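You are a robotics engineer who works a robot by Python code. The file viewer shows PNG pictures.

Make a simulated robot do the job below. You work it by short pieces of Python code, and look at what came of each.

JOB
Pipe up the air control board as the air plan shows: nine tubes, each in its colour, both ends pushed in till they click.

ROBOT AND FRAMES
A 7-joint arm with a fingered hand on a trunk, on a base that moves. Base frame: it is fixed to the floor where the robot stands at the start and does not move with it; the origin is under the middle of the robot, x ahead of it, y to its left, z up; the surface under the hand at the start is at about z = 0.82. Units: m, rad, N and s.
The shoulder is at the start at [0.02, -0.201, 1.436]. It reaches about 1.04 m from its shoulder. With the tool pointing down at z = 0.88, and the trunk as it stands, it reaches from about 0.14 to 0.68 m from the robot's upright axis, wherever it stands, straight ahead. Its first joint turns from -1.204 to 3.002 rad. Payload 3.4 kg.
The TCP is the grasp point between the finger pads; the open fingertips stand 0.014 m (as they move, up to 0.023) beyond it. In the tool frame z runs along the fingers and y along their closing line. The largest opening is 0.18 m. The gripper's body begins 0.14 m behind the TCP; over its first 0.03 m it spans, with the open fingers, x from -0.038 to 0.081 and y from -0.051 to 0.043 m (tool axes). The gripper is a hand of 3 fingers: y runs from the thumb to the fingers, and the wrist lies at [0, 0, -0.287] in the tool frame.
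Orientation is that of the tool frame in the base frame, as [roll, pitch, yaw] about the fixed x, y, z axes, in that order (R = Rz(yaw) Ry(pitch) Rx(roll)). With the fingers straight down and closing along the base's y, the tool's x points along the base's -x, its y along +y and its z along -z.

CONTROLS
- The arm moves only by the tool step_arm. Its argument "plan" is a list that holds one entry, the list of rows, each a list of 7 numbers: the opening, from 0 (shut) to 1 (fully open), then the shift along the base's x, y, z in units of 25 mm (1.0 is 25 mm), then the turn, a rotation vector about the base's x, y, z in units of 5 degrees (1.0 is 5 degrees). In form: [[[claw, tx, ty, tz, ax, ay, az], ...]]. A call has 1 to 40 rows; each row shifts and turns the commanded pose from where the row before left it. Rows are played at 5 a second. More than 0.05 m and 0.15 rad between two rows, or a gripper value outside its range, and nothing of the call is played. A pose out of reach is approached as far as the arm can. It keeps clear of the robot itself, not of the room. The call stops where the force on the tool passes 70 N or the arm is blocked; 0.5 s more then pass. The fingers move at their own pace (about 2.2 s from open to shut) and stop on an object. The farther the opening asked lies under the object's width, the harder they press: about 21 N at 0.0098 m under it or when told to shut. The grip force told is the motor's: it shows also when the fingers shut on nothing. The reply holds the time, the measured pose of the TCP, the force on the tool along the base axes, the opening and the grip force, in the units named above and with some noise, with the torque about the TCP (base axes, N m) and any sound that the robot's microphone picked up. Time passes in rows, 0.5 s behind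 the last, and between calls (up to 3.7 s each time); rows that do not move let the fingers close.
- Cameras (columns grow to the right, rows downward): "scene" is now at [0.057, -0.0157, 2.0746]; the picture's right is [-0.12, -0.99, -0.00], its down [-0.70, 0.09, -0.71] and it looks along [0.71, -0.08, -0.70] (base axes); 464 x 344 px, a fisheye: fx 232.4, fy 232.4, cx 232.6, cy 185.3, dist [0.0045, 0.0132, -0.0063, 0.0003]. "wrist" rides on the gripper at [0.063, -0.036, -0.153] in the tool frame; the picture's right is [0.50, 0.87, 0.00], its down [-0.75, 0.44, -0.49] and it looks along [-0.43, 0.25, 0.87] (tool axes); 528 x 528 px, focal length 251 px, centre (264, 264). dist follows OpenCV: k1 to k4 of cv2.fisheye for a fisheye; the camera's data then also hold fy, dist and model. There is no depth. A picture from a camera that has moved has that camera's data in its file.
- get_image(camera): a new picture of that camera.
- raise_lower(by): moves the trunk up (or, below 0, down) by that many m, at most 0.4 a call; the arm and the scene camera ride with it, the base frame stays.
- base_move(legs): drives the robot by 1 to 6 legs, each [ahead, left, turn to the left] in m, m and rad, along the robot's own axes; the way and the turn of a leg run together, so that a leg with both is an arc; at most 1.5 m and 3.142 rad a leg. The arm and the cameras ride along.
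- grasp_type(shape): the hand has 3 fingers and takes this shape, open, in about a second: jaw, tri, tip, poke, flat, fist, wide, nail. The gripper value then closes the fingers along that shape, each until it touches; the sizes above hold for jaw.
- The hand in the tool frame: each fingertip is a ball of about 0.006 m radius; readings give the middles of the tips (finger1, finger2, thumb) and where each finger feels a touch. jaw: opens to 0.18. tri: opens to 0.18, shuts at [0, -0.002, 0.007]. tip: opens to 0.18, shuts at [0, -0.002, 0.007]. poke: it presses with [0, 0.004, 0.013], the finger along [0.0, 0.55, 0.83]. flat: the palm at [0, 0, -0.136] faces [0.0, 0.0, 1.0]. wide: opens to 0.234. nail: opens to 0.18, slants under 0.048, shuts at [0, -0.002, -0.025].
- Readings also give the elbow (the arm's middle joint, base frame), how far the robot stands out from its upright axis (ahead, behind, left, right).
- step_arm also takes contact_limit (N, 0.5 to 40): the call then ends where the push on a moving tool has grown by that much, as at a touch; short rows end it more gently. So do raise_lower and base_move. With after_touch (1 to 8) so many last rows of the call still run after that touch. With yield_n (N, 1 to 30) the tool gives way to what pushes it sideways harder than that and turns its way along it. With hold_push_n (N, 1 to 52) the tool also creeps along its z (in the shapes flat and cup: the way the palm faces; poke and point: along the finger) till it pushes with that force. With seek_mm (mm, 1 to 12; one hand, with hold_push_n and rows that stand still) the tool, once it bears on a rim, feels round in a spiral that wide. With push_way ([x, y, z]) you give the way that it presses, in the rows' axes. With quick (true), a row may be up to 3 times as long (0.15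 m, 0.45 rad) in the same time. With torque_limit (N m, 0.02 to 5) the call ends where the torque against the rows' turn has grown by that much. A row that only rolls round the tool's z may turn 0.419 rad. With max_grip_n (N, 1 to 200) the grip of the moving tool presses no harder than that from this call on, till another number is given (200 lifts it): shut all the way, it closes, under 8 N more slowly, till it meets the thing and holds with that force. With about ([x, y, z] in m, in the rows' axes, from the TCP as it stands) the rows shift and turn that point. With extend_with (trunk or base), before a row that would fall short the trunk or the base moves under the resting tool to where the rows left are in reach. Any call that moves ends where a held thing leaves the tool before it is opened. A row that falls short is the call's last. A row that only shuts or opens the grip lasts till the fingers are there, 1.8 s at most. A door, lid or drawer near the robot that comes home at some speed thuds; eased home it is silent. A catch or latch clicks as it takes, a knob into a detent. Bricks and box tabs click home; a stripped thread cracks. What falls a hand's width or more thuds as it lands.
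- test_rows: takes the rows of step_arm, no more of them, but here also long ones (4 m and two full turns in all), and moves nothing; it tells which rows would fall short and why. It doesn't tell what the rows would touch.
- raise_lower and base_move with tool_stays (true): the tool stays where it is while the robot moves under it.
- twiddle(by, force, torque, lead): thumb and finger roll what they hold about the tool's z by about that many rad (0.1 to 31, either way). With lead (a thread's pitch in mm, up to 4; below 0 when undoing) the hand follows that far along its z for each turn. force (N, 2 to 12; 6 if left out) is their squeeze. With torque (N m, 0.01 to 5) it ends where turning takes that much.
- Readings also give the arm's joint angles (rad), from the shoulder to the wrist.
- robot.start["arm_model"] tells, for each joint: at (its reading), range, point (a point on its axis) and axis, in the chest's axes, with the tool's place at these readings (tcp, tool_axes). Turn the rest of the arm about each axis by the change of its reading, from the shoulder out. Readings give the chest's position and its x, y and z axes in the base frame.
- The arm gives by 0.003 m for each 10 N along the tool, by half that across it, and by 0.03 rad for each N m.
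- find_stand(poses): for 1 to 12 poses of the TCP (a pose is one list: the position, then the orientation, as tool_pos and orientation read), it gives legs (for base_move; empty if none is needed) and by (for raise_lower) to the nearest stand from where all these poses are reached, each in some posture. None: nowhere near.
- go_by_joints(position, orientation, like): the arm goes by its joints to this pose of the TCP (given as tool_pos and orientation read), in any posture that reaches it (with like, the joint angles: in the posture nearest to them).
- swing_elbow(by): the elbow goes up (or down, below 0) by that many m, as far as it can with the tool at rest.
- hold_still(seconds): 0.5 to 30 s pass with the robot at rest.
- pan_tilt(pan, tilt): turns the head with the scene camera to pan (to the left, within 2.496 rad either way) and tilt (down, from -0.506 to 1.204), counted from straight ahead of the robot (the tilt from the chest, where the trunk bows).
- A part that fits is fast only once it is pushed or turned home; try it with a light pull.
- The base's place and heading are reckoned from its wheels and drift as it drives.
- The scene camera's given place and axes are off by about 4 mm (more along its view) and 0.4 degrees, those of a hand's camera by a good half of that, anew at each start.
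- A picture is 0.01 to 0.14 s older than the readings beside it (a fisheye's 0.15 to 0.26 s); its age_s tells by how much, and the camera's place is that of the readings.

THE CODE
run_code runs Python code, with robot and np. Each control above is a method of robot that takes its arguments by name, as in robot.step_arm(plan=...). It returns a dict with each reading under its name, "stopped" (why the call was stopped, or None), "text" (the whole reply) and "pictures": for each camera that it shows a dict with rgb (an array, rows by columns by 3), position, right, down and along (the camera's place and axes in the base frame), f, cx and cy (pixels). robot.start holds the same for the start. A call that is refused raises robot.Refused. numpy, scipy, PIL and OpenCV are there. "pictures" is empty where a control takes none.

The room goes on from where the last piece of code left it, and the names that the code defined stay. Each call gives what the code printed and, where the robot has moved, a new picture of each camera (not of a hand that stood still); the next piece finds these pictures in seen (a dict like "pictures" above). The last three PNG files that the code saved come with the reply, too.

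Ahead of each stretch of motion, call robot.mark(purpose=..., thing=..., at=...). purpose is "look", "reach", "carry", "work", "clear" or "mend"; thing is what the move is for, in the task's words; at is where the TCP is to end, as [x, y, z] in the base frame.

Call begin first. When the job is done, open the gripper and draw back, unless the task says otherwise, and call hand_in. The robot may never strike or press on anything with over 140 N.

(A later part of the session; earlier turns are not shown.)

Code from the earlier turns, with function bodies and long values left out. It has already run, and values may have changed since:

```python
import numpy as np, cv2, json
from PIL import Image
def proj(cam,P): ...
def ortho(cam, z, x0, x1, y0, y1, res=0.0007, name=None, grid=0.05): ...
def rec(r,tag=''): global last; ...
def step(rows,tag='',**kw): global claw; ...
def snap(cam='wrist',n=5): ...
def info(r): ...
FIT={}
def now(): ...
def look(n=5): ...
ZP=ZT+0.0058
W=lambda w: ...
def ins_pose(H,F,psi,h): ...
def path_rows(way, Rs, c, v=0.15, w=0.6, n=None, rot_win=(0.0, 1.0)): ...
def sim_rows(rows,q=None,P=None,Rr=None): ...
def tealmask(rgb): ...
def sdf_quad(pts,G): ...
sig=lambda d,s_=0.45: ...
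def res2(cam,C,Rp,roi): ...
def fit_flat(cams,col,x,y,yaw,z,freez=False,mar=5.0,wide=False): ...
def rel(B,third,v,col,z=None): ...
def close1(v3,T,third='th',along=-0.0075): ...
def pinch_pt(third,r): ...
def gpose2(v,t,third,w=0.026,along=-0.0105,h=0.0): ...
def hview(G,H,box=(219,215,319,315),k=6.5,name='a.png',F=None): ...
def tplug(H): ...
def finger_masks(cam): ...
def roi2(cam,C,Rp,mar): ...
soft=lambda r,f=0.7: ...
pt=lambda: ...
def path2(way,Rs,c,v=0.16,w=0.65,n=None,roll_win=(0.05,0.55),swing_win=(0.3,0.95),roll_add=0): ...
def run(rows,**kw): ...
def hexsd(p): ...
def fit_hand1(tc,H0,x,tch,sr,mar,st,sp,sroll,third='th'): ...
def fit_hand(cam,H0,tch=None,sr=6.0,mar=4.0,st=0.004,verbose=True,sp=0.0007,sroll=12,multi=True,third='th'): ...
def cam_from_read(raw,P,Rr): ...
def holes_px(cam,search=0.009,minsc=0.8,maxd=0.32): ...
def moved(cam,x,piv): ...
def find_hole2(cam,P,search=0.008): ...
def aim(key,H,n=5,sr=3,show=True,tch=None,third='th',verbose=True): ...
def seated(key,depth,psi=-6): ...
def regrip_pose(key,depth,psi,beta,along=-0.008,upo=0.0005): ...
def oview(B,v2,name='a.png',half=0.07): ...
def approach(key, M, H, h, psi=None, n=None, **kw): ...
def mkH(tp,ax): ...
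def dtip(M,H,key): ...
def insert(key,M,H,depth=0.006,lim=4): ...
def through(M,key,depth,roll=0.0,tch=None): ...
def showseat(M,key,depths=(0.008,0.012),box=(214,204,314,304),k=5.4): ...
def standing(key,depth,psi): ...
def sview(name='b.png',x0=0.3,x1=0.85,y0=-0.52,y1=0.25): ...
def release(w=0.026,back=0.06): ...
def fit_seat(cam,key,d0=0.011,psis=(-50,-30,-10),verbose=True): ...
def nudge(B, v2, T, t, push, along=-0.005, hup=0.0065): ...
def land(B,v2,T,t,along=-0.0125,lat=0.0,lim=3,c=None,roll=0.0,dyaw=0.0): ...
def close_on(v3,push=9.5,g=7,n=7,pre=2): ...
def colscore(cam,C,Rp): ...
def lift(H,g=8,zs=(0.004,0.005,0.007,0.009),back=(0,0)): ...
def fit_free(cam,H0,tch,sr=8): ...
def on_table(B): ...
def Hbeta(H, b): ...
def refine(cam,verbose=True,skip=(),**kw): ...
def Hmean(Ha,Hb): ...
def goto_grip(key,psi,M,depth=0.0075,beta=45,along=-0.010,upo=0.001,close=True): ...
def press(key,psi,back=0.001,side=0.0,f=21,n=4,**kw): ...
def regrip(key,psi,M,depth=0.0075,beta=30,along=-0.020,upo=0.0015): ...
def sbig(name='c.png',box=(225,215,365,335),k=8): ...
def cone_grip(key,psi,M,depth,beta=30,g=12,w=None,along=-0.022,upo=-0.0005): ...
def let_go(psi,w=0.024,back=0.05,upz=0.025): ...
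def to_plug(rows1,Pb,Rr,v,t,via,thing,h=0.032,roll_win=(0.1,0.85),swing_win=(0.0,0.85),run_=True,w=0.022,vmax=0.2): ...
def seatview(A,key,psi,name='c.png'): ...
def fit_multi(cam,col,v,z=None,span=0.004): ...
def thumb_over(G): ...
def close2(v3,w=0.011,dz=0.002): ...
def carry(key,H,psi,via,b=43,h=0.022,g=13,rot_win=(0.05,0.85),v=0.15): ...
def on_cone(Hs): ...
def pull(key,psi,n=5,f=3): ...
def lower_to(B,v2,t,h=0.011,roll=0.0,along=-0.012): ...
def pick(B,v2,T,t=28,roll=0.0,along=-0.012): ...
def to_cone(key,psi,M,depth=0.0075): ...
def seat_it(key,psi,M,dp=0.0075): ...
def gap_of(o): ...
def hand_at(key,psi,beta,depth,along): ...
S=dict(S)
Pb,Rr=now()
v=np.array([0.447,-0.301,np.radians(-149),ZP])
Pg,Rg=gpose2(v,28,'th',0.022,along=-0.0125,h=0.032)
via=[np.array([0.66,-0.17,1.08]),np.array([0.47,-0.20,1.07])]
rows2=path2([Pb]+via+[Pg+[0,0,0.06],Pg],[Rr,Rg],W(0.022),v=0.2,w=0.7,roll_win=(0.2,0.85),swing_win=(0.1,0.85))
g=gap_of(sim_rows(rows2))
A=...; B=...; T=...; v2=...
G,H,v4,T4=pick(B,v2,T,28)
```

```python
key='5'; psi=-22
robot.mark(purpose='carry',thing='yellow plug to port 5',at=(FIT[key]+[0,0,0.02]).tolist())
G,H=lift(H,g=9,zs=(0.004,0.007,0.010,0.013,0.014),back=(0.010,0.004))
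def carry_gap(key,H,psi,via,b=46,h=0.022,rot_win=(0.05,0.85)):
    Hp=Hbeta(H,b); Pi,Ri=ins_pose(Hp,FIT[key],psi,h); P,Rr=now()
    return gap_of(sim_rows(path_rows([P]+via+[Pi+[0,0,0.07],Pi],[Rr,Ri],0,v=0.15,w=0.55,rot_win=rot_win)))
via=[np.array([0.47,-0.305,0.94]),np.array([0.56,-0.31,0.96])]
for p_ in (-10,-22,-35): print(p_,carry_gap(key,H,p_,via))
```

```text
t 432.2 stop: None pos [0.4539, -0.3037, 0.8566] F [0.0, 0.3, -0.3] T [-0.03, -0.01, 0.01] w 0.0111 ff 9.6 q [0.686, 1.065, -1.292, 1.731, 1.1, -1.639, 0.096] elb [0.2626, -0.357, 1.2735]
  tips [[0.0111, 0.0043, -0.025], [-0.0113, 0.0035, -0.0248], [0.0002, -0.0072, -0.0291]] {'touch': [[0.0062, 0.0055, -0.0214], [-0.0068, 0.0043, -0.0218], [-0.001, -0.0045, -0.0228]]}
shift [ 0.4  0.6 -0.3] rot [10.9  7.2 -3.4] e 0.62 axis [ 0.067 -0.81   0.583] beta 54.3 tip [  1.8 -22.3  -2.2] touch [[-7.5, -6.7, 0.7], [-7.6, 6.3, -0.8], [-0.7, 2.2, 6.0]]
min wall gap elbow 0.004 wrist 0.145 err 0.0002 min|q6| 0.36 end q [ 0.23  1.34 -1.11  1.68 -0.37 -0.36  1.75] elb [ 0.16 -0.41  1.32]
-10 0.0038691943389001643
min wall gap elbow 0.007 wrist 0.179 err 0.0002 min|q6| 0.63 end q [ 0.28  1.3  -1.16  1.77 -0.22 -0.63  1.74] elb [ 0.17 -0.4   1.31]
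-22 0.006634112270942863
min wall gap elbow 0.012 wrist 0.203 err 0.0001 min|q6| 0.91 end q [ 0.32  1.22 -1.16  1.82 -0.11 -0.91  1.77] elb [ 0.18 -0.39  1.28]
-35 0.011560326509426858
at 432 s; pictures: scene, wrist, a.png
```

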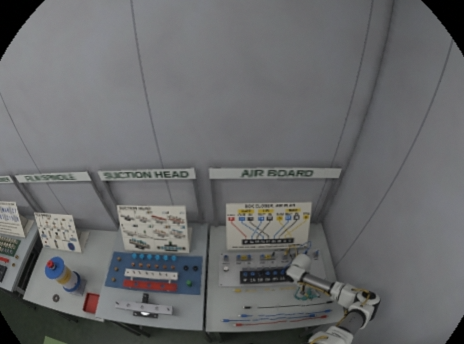

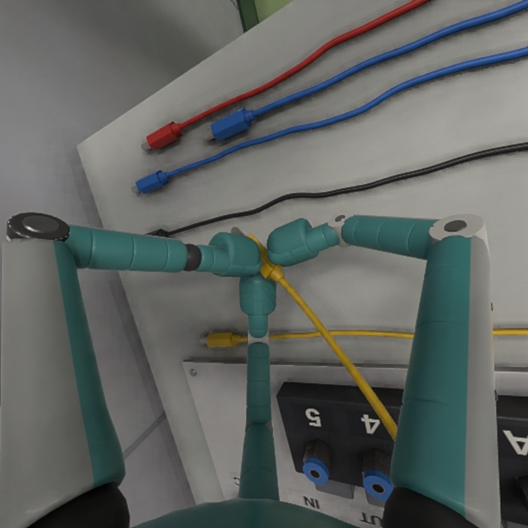

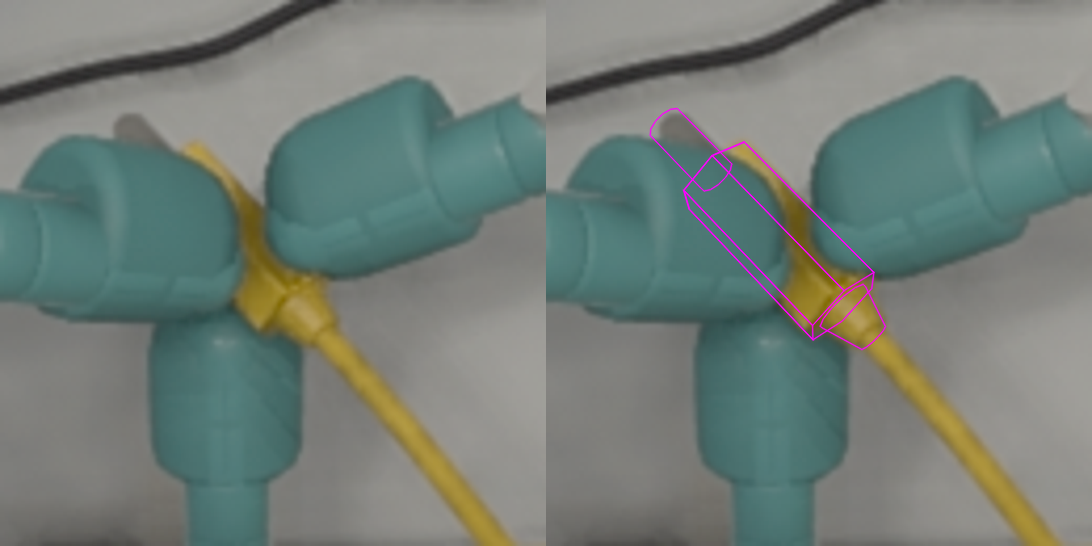

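```python
r=rec(robot.swing_elbow(by=-0.10),''); info(r); psi=-30
g=carry_gap(key,H,psi,via); print(g)
if g>0.035: M,H=carry(key,H,psi,via,b=47)
```

```text
t 433.9 stop: None pos [0.4541, -0.3035, 0.8566] F [-1.0, 0.4, -0.1] T [-0.02, 0.0, -0.01] w 0.011 ff 9.6 q [0.257, 0.841, -0.628, 1.691, 0.771, -1.918, -0.117] elb [0.2126, -0.3103, 1.1779]
  tips [[0.0108, 0.0054, -0.0254], [-0.0113, 0.0035, -0.0248], [0.0002, -0.0072, -0.0291]] {'touch': [[0.0067, 0.006, -0.0208], [-0.0056, 0.0062, -0.0216], [-0.0013, -0.0054, -0.0222]]}
min wall gap elbow 0.071 wrist 0.196 err 0.0002 min|q6| 0.91 end q [-0.21  0.55 -0.06  1.83 -0.   -0.91  0.67] elb [ 0.08 -0.24  1.1 ]
0.07089238197974036
22 [ 0.632 -0.322  0.904]
min wall gap elbow 0.070 wrist 0.195 err 0.0002 min|q6| 0.89 end q [-0.22  0.54 -0.05  1.83 -0.02 -0.89  0.67] elb [ 0.08 -0.23  1.1 ]
every row is in reach
t 439.1 stop: None pos [0.6317, -0.3232, 0.9021] F [0.2, -0.2, -0.2] T [-0.04, 0.02, 0.01] w 0.0115 ff 8.6 q [-0.243, 0.639, -0.133, 1.836, -0.052, -0.869, 0.824] elb [0.0759, -0.2604, 1.1261]
  tips [[0.0111, 0.0054, -0.0263], [-0.0103, 0.0042, -0.0258], [0.0003, -0.0076, -0.028]] {'touch': [[0.0068, 0.0056, -0.0223], [-0.006, 0.0058, -0.0213], [-0.001, -0.0057, -0.0205]]}
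refine [-0.2 -0.2  0.2] [-0.12  0.04  0.02] {'4': [-0.1, -0.1], '5': [0.1, 0.1]}
shift [-0.6 -0.3  0.5] rot [-1.5 -2.3  1.7] e 0.59 axis [ 0.045 -0.76   0.649] beta 49.5 tip [  1.5 -20.3  -0.3] touch [[-7.8, -6.7, 1.1], [-7.9, 5.8, -1.9], [1.6, 2.4, 5.6]]
tip-F mm [-1.4  0.9 21.1] axis tilt deg [-2.7 -0.4]
at 439 s; pictures: scene, wrist, a.png
```

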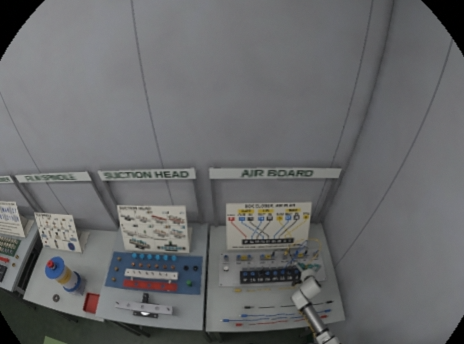

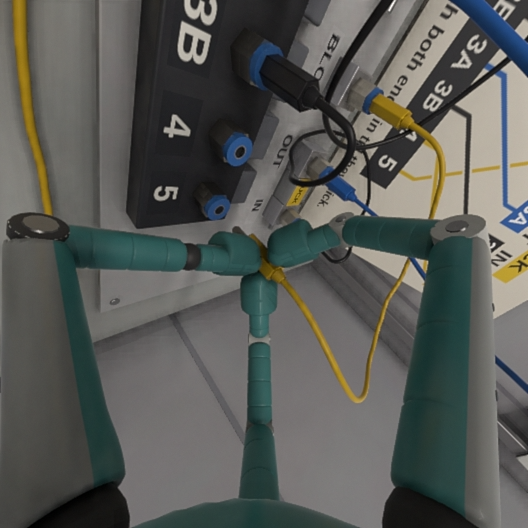

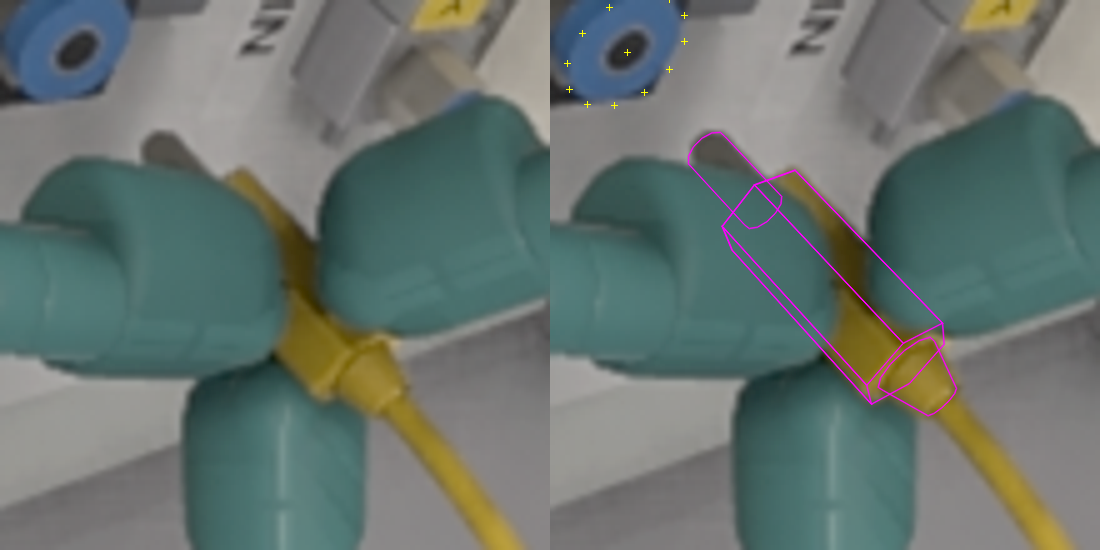

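```python
r=approach(key,M,H,0.004); H_=H; M,H,F,d=aim(key,H,sr=3); d_=dtip(M,H_,key)
if np.linalg.norm(d[:2]-d_[:2])<0.0015 and np.linalg.norm(d[:2])<0.003:
    H=Hmean(H,H_); M,d=insert(key,M,H,depth=0.0115,lim=8.5)
```

```text
t 440.5 stop: None pos [0.6323, -0.3249, 0.8867] F [-0.8, 0.5, -0.8] T [0.02, -0.02, 0.0] w 0.0112 ff 9.2 q [-0.257, 0.599, -0.122, 1.773, -0.122, -0.764, 0.857] elb [0.0698, -0.2487, 1.1132]
  tips [[0.0111, 0.0054, -0.0263], [-0.0103, 0.0042, -0.0258], [-0.0002, -0.0072, -0.0276]] {'touch': [[0.0063, 0.0059, -0.0223], [-0.0052, 0.0058, -0.0223], [-0.0004, -0.0064, -0.0209]]}
refine [ 0.2  0.  -0.1] [-0.01 -0.02  0.05] {'4': [-0.1, 0.0], '5': [0.1, -0.1]}
shift [-0.1 -0.3  0.5] rot [ 1.2  0.5 -1.3] e 0.68 axis [ 0.066 -0.75   0.658] beta 48.9 tip [  2.4 -20.2  -0.5] touch [[-7.8, -6.2, 0.4], [-8.5, 5.1, -1.7], [1.9, 2.4, 5.9]]
tip-F mm [0.3 0.2 3.6] axis tilt deg [1.  0.7]
tip-F mm [ 0.1 -0.7  3.5] tilt [-0.1 -0.2]
tip-F mm [ 0.2 -0.2  3.6] tilt [0.4 0.3]
t 442.4 stop: stopped in row 8: the held thing left the tool; the commanded pose is now the measured one pos [0.6324, -0.3244, 0.8821] F [-0.1, 0.3, 2.4] T [0.02, 0.01, 0.0] w 0.0113 ff 13.0 q [-0.251, 0.588, -0.124, 1.754, -0.129, -0.75, 0.855] elb [0.0674, -0.2446, 1.1161]
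  tips [[0.0111, 0.0054, -0.0263], [-0.0103, 0.0042, -0.0258], [0.0008, -0.005, -0.0302]] {'touch': [[0.0064, 0.0061, -0.022], [-0.0072, 0.0052, -0.0211], [-0.0016, -0.004, -0.0228]], 'stopped in row 8': 'the held thing left the tool; the commanded pose is now the measured one'}
refine [0.2 0.1 0.2] [ 0.02 -0.06  0.01] {'4': [0.0, -0.0]}
tip-F mm [ 0.3  0.9 -1.4] tilt [0.5 0.5]
at 442 s; pictures: scene, wrist, a.png
```

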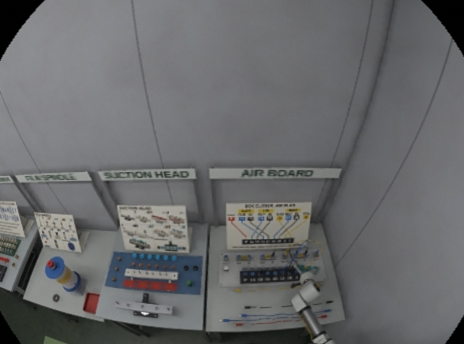

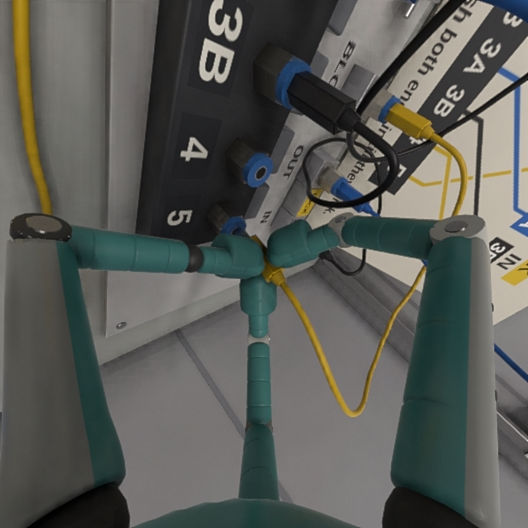

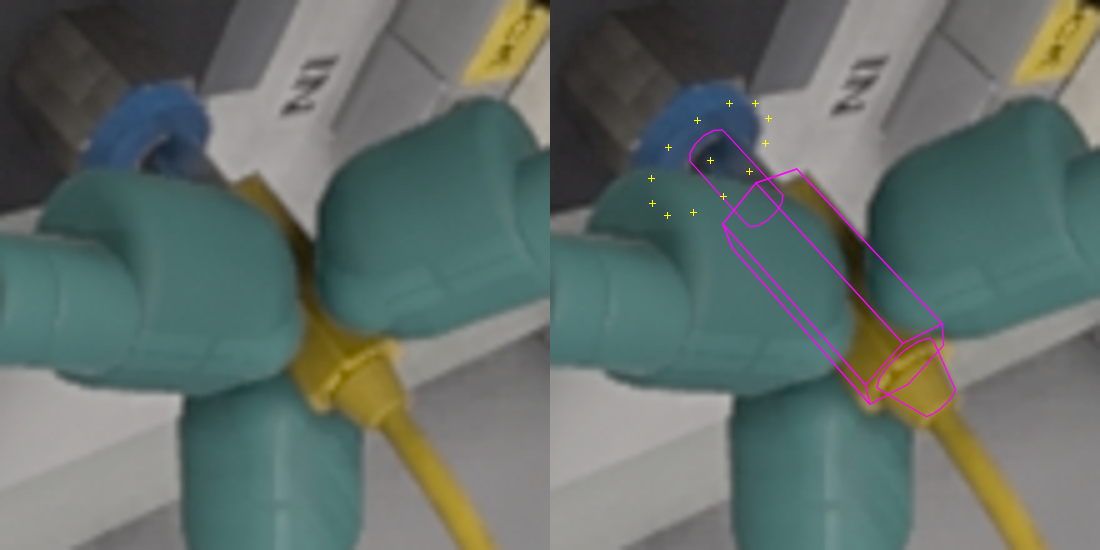

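```python
H_=H; M,H,F,d=aim(key,H,sr=4); dtip(M,H_,key); hview(M,H,box=(214,214,274,274),k=9,F=F,name='b.png')
```

```text
refine [0.2 0.1 0.2] [ 0.03 -0.06  0.01] {'4': [0.0, -0.0]}
shift [-0.8  0.2 -0.2] rot [ 1.1  2.8 -2. ] e 0.72 axis [ 0.08  -0.717  0.692] beta 46.2 tip [  2.3 -18.6   0.2] touch [[-6.9, -6.8, 0.2], [-6.7, 6.6, -2.5], [-0.8, 3.0, 6.0]]
tip-F mm [ 1.9  0.8 -0.6] axis tilt deg [3.9 0.8]
tip-F mm [ 0.3  0.9 -1.4] tilt [0.5 0.5]
at 442 s; pictures: a.png, b.png
```

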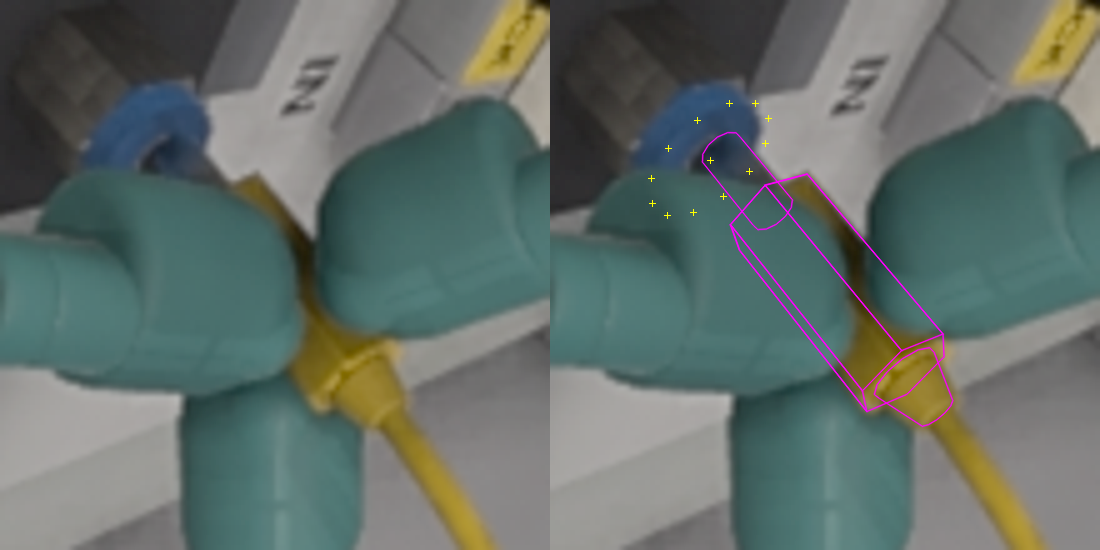

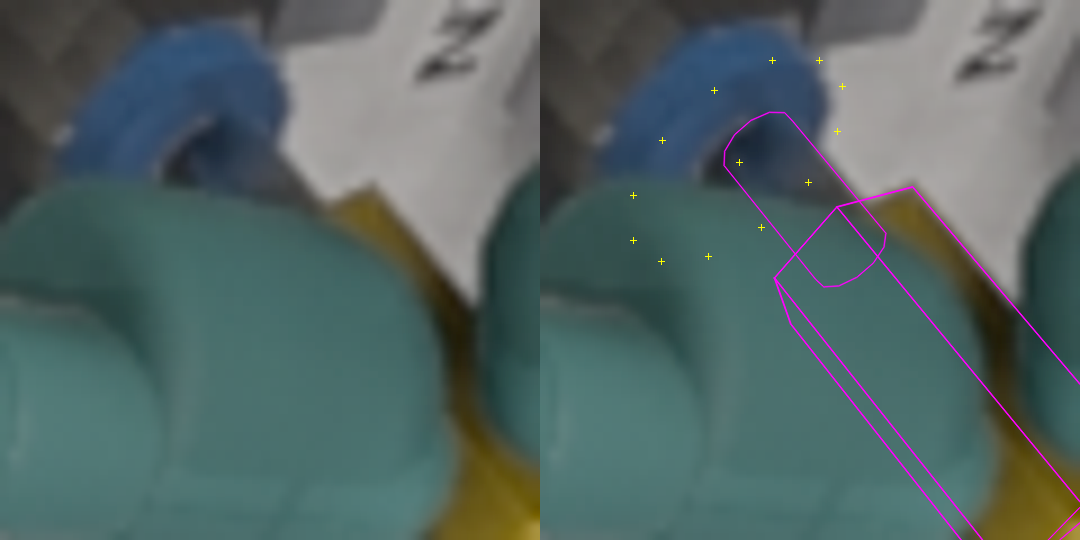

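```python
robot.mark(purpose='mend',thing='centre the pin over port 5',at=(now()[0]+[-0.001,-0.001,0.002]).tolist())
r=approach(key,M,H,0.0015); H_=H; M,H,F,d=aim(key,H,sr=3); d_=dtip(M,H_,key); hview(M,H,box=(214,214,274,274),k=9,F=F,name='b.png')
```

```text
t 443.4 stop: None pos [0.6343, -0.3234, 0.8836] F [-0.8, 0.6, -0.2] T [0.0, -0.02, -0.01] w 0.0111 ff 12.8 q [-0.22, 0.625, -0.159, 1.775, -0.075, -0.845, 0.829] elb [0.081, -0.2548, 1.1213]
  tips [[0.0103, 0.0037, -0.0256], [-0.0103, 0.0042, -0.0258], [0.0002, -0.0058, -0.0305]] {'touch': [[0.0062, 0.0051, -0.022], [-0.0069, 0.0048, -0.0214], [-0.0009, -0.0042, -0.0235]]}
refine [ 0.5 -0.3  0.8] [-0.02 -0.16 -0.05] {'4': [0.1, 0.1]}
shift [-0.1 -0.1  0.2] rot [-0.4  1.4 -0.8] e 0.69 axis [ 0.088 -0.698  0.711] beta 44.7 tip [  2.6 -18.1   0.5] touch [[-6.0, -6.4, 0.5], [-6.5, 6.4, -2.3], [-1.2, 2.5, 6.6]]
tip-F mm [2.  0.2 1.1] axis tilt deg [ 2.  -0.2]
tip-F mm [1.4 0.1 1. ] tilt [ 0.4 -0.1]
at 443 s; pictures: scene, wrist, a.png, b.png
```

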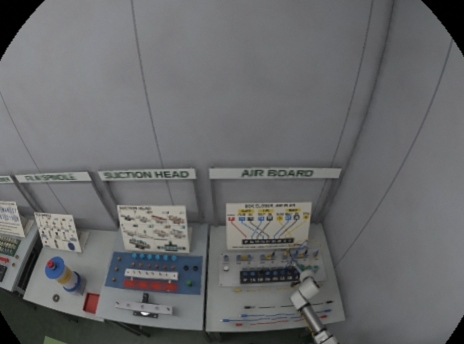

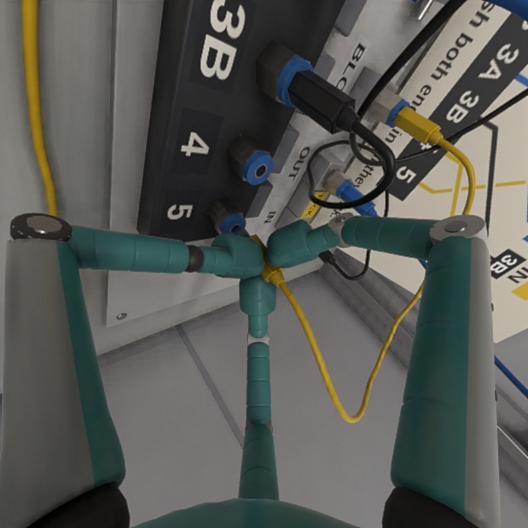

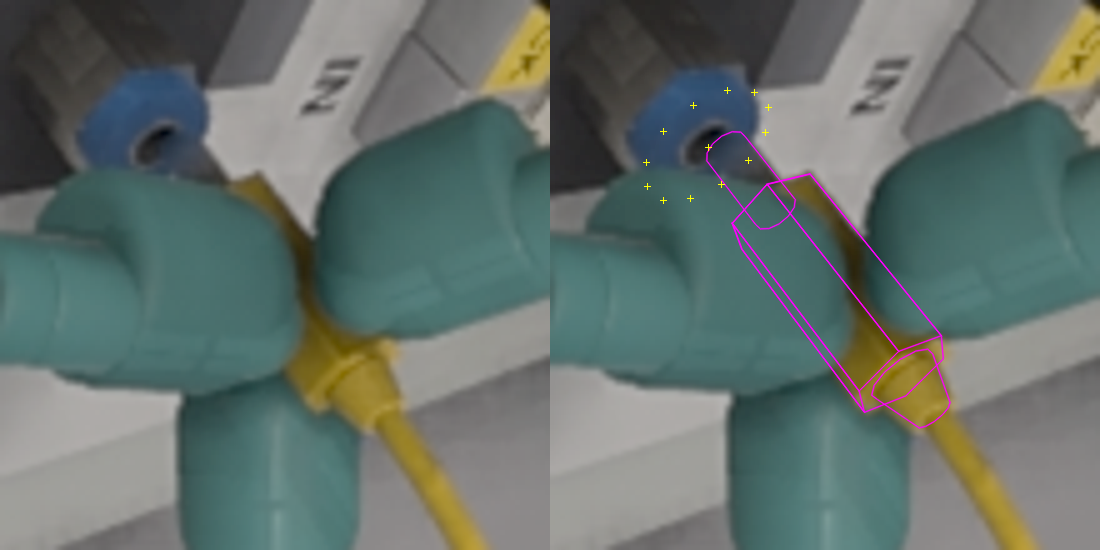

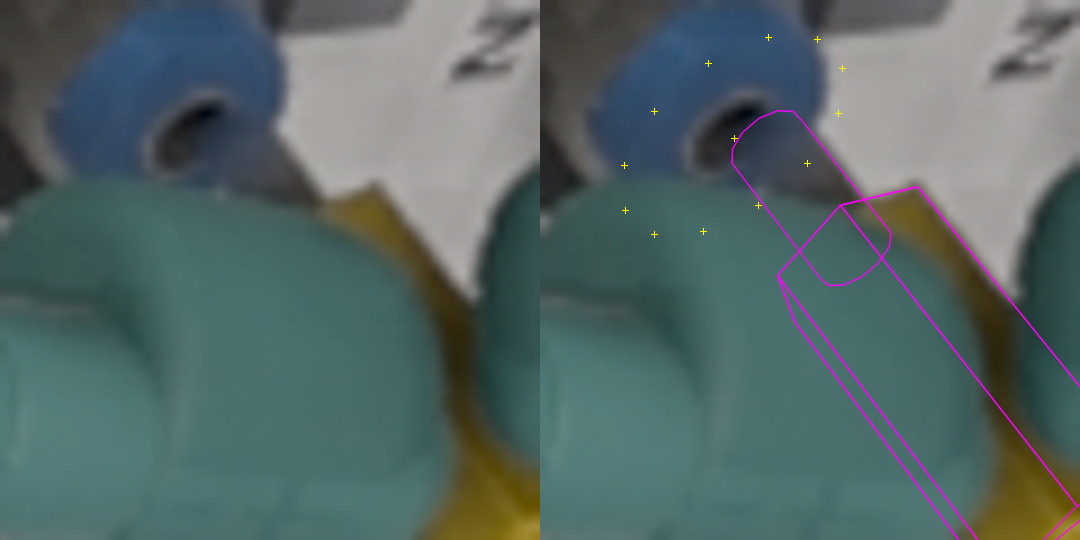

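```python
H=Hmean(H,H_); d=dtip(M,H,key)
robot.mark(purpose='work',thing='push the plug into 5',at=(now()[0]-[d[0],d[1],0.012]).tolist())
rows=[[0,-d[0]/0.025,-d[1]/0.025,0,0,0,0],[0,0,0,-0.0008/0.025,0,0,0]]+[[0,0,0,-0.002/0.025,0,0,0]]*6
r=step(rows,contact_limit=8.5); info(r); M=refine(look(4),minsc=0.7); d=dtip(M,H,key); hview(M,H,box=(204,200,314,310),k=5,F=FIT[key])
```

```text
tip-F mm [1.7 0.1 1. ] tilt [ 1.2 -0.1]
t 445.3 stop: None pos [0.6294, -0.325, 0.8727] F [-0.7, 0.0, 5.3] T [0.03, 0.06, 0.01] w 0.0103 ff 13.0 q [-0.223, 0.611, -0.157, 1.749, -0.091, -0.815, 0.829] elb [0.0782, -0.2513, 1.1191]
  tips [[0.0095, 0.0056, -0.027], [-0.0126, 0.004, -0.0265], [0.0, -0.0054, -0.0292]] {'touch': [[0.0061, 0.0072, -0.0225], [-0.0077, 0.0062, -0.0201], [-0.0035, -0.0027, -0.0224]]}
refine [-0.   0.7 -0.5] [0.07 0.06 0.08] {'4': [-0.0, -0.1]}
tip-F mm [-1.1 -0.9 -8. ] tilt [ 1.2 -0.2]
at 445 s; pictures: scene, wrist, a.png
```

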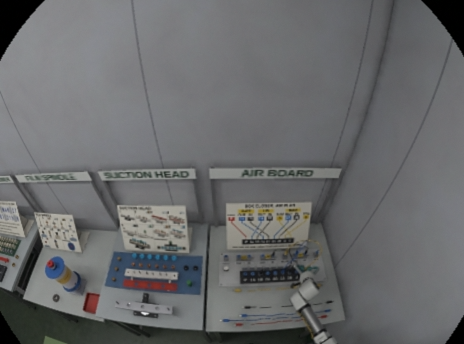

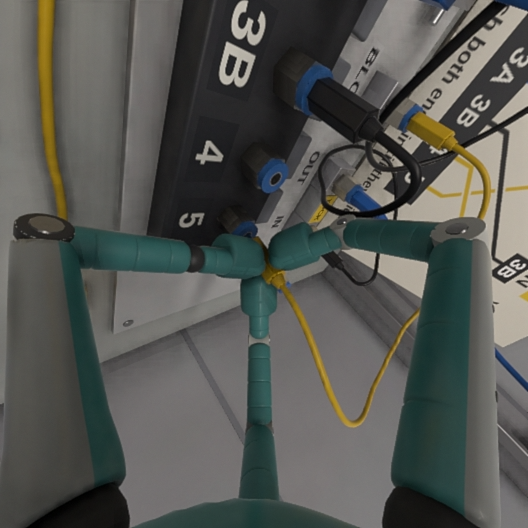

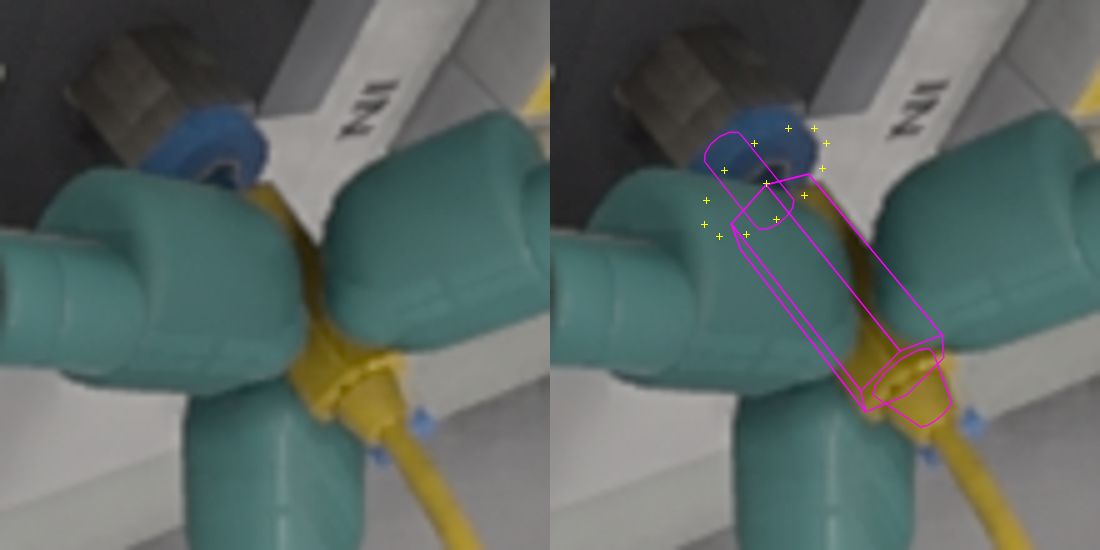

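```python
M,dp=to_cone(key,psi,M)
```

```text
min wall gap elbow 0.157 wrist 0.212 err 0.0000 min|q6| 0.81 end q [-0.01  0.65 -0.18  1.77  0.25 -1.26  0.84] elb [ 0.14 -0.27  1.12]
t 447.0 stop: None pos [0.6263, -0.3229, 0.8823] F [0.8, 0.6, 0.2] T [-0.01, 0.0, 0.0] w 0.0185 ff 0.0 q [-0.042, 0.646, -0.169, 1.792, 0.241, -1.25, 0.846] elb [0.1377, -0.2602, 1.1224]
  tips [[0.0128, 0.0072, -0.0251], [-0.0141, 0.007, -0.0248], [0.0005, -0.0147, -0.0261]] {}
refine [-0.4  0.3  0.1] [-0.1  -0.03 -0.19] {'4': [-0.0, -0.1], 'VAC': [-0.0, 0.1]}
tips in plug frame [[-21.5, -12.6, -0.2], [-21.1, 14.3, -0.0], [-11.5, -0.4, 19.4]]
  touches in plug frame []
left [ 0.8 -0.2  1.6]
5 depth 5.0 mm psi -18 tilt [-2.3 -2.8] e 0.53
at 447 s; pictures: scene, wrist, a.png
```

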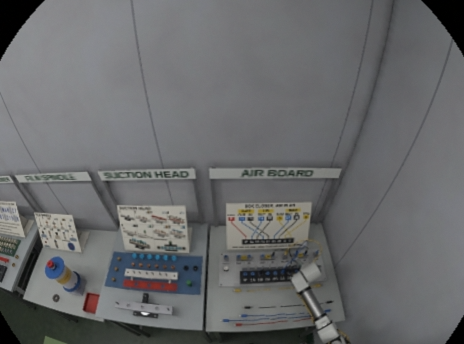

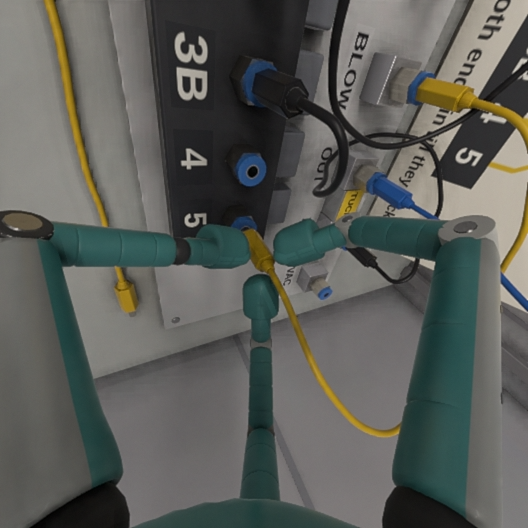

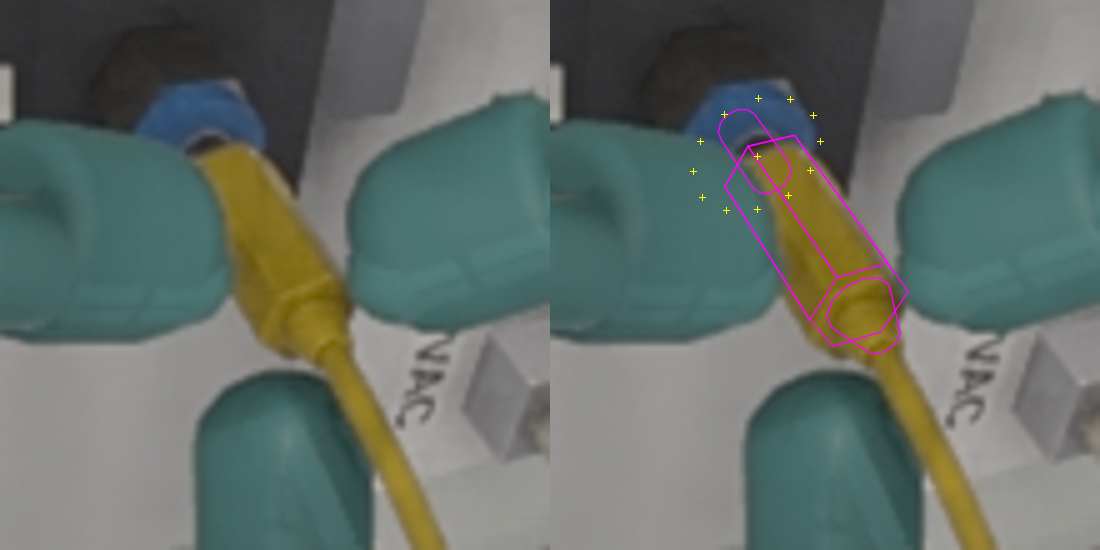

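```python
M,heard=seat_it(key,psi,M,dp=0.0062); print(heard)
```

```text
t 448.7 stop: None pos [0.6254, -0.3227, 0.8856] F [0.2, -0.4, 3.3] T [0.0, -0.04, 0.02] w 0.0013 ff 11.6 q [-0.04, 0.649, -0.168, 1.799, 0.244, -1.257, 0.846] elb [0.1364, -0.2634, 1.1246]
  tips [[0.0079, 0.0021, -0.0244], [-0.0087, 0.0017, -0.0265], [-0.0006, -0.0012, -0.0277]] {'mean force': [0.12, -0.1, 1.79], 'touch': [[0.0024, 0.0033, -0.0208], [-0.0033, 0.0029, -0.0206], None]}
refine [-0.4  0.3 -0.3] [ 0.07  0.12 -0.18] {'4': [0.0, -0.1], 'VAC': [-0.1, 0.0]}
tips in plug frame [[-21.7, -8.1, 4.4], [-23.3, 8.5, 5.8], [-22.9, 0.3, 8.9]]
  touches in plug frame [[-19.1, -2.6, 1.6], [-18.8, 3.1, 1.8], None]
finger sep 16.6 along -22.5 ok True
pair lateral 0.2 up 5.1
t 450.4 stop: None pos [0.6301, -0.3241, 0.8802] F [-2.8, -0.6, 18.9] T [0.07, 0.04, -0.03] w 0.003 ff 11.9 q [-0.028, 0.641, -0.175, 1.765, 0.237, -1.229, 0.84] elb [0.1431, -0.2596, 1.1196]
  tips [[0.0089, 0.0027, -0.0266], [-0.0093, 0.0044, -0.026], [-0.0004, -0.001, -0.0299]] {'mean force': [-1.01, 0.32, 15.6], 'touch': [[0.0048, 0.0041, -0.021], [-0.0044, 0.0039, -0.0217], [-0.0002, 0.0027, -0.0239]]}
side force along heading -1.0, across -0.2
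refine [-0.3  0.3 -0. ] [-0.05 -0.01 -0.19] {'4': [-0.0, -0.1], 'VAC': [-0.0, 0.1]}
tips in plug frame [[-23.5, -9.8, 0.8], [-23.8, 8.4, -1.0], [-24.4, -0.5, 5.7]]
  touches in plug frame [[-19.3, -5.7, -3.3], [-19.8, 3.5, -2.7], [-21.1, -0.7, -0.6]]
finger sep 18.2 along -23.6 ok True
pair lateral -0.7 up -0.1
t 451.7 stop: None pos [0.6277, -0.3241, 0.876] F [-1.8, 1.4, 18.2] T [0.07, 0.06, 0.0] w 0.0029 ff 11.9 q [-0.037, 0.637, -0.175, 1.759, 0.234, -1.215, 0.84] elb [0.1386, -0.2562, 1.1187]
  tips [[0.0089, 0.0027, -0.0266], [-0.0089, 0.0026, -0.0256], [-0.0004, -0.001, -0.0299]] {'mean force': [-2.0, 0.75, 16.98], 'touch': [[0.0046, 0.0025, -0.0204], [-0.0036, 0.0036, -0.0208], [0.0009, 0.0024, -0.0238]], 'heard': 'snap'}
side force along heading -2.1, across -0.4
refine [-0.6  0.5 -0.3] [-0.01  0.08 -0.15] {'4': [-0.1, -0.1], 'VAC': [-0.0, 0.1]}
tips in plug frame [[-19.0, -9.0, 2.9], [-18.0, 8.8, 2.5], [-20.0, 0.3, 7.7]]
  touches in plug frame [[-13.5, -4.7, -0.1], [-14.4, 3.5, -0.8], [-16.4, -1.0, 1.7]]
snap
at 452 s; pictures: scene, wrist, a.png
```

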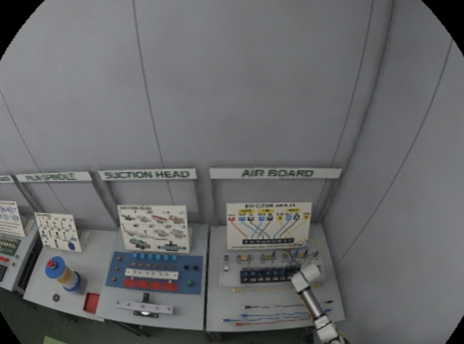

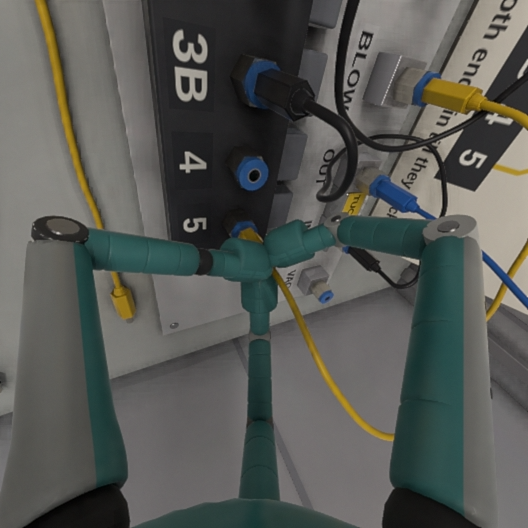

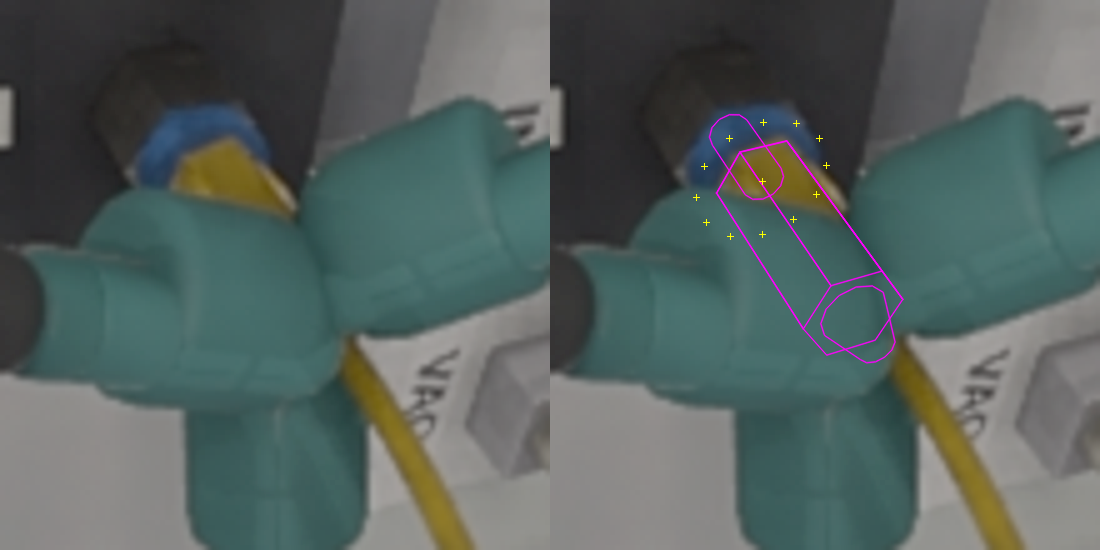

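```python
M,Hs=pull(key,psi,n=4)
rows1,Pb,Rr=let_go(psi,back=0.06,upz=0.03); r=step(rows1); info(r)
A=refine(look(5),minsc=0.7); seatview(A,key,psi); S=sview()
Image.fromarray(cv2.resize(A['rgb'],None,fx=2,fy=2,interpolation=cv2.INTER_CUBIC)).save('a.png')
```

```text
t 453.0 stop: None pos [0.6275, -0.3227, 0.8858] F [0.1, -0.1, 0.9] T [0.02, -0.04, -0.01] w 0.0 ff 11.9 q [-0.037, 0.646, -0.164, 1.794, 0.244, -1.257, 0.841] elb [0.138, -0.2622, 1.122]
  tips [[0.0066, 0.0004, -0.0251], [-0.0084, 0.0007, -0.0246], [0.0004, -0.0027, -0.0277]] {'mean force': [-0.61, 0.66, 5.09]}
refine [-0.4  0.9 -0.1] [-0.01 -0.02 -0.23] {'4': [-0.0, -0.2], 'VAC': [-0.0, 0.2]}
tips in plug frame [[-26.2, -6.0, 4.0], [-25.9, 9.0, 3.5], [-26.9, 0.2, 8.0]]
  touches in plug frame []
t 455.3 stop: None pos [0.5753, -0.2932, 0.9171] F [-0.1, 0.0, 0.1] T [-0.01, 0.01, -0.01] w 0.0238 ff 0.1 q [-0.188, 0.648, -0.108, 2.033, 0.206, -1.365, 0.895] elb [0.0938, -0.2647, 1.1256]
  tips [[0.0158, 0.0092, -0.0237], [-0.0162, 0.0086, -0.0252], [0.0005, -0.0175, -0.0253]] {}
refine [-0.2  0.1 -0.2] [0.04 0.08 0.02] {'4': [-0.0, -0.0]}
5 depth 11.8 mm psi -28 tilt [-1.9 -0.6] e 0.61
at 455 s; pictures: scene, wrist, c.png, b.png, a.png
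```

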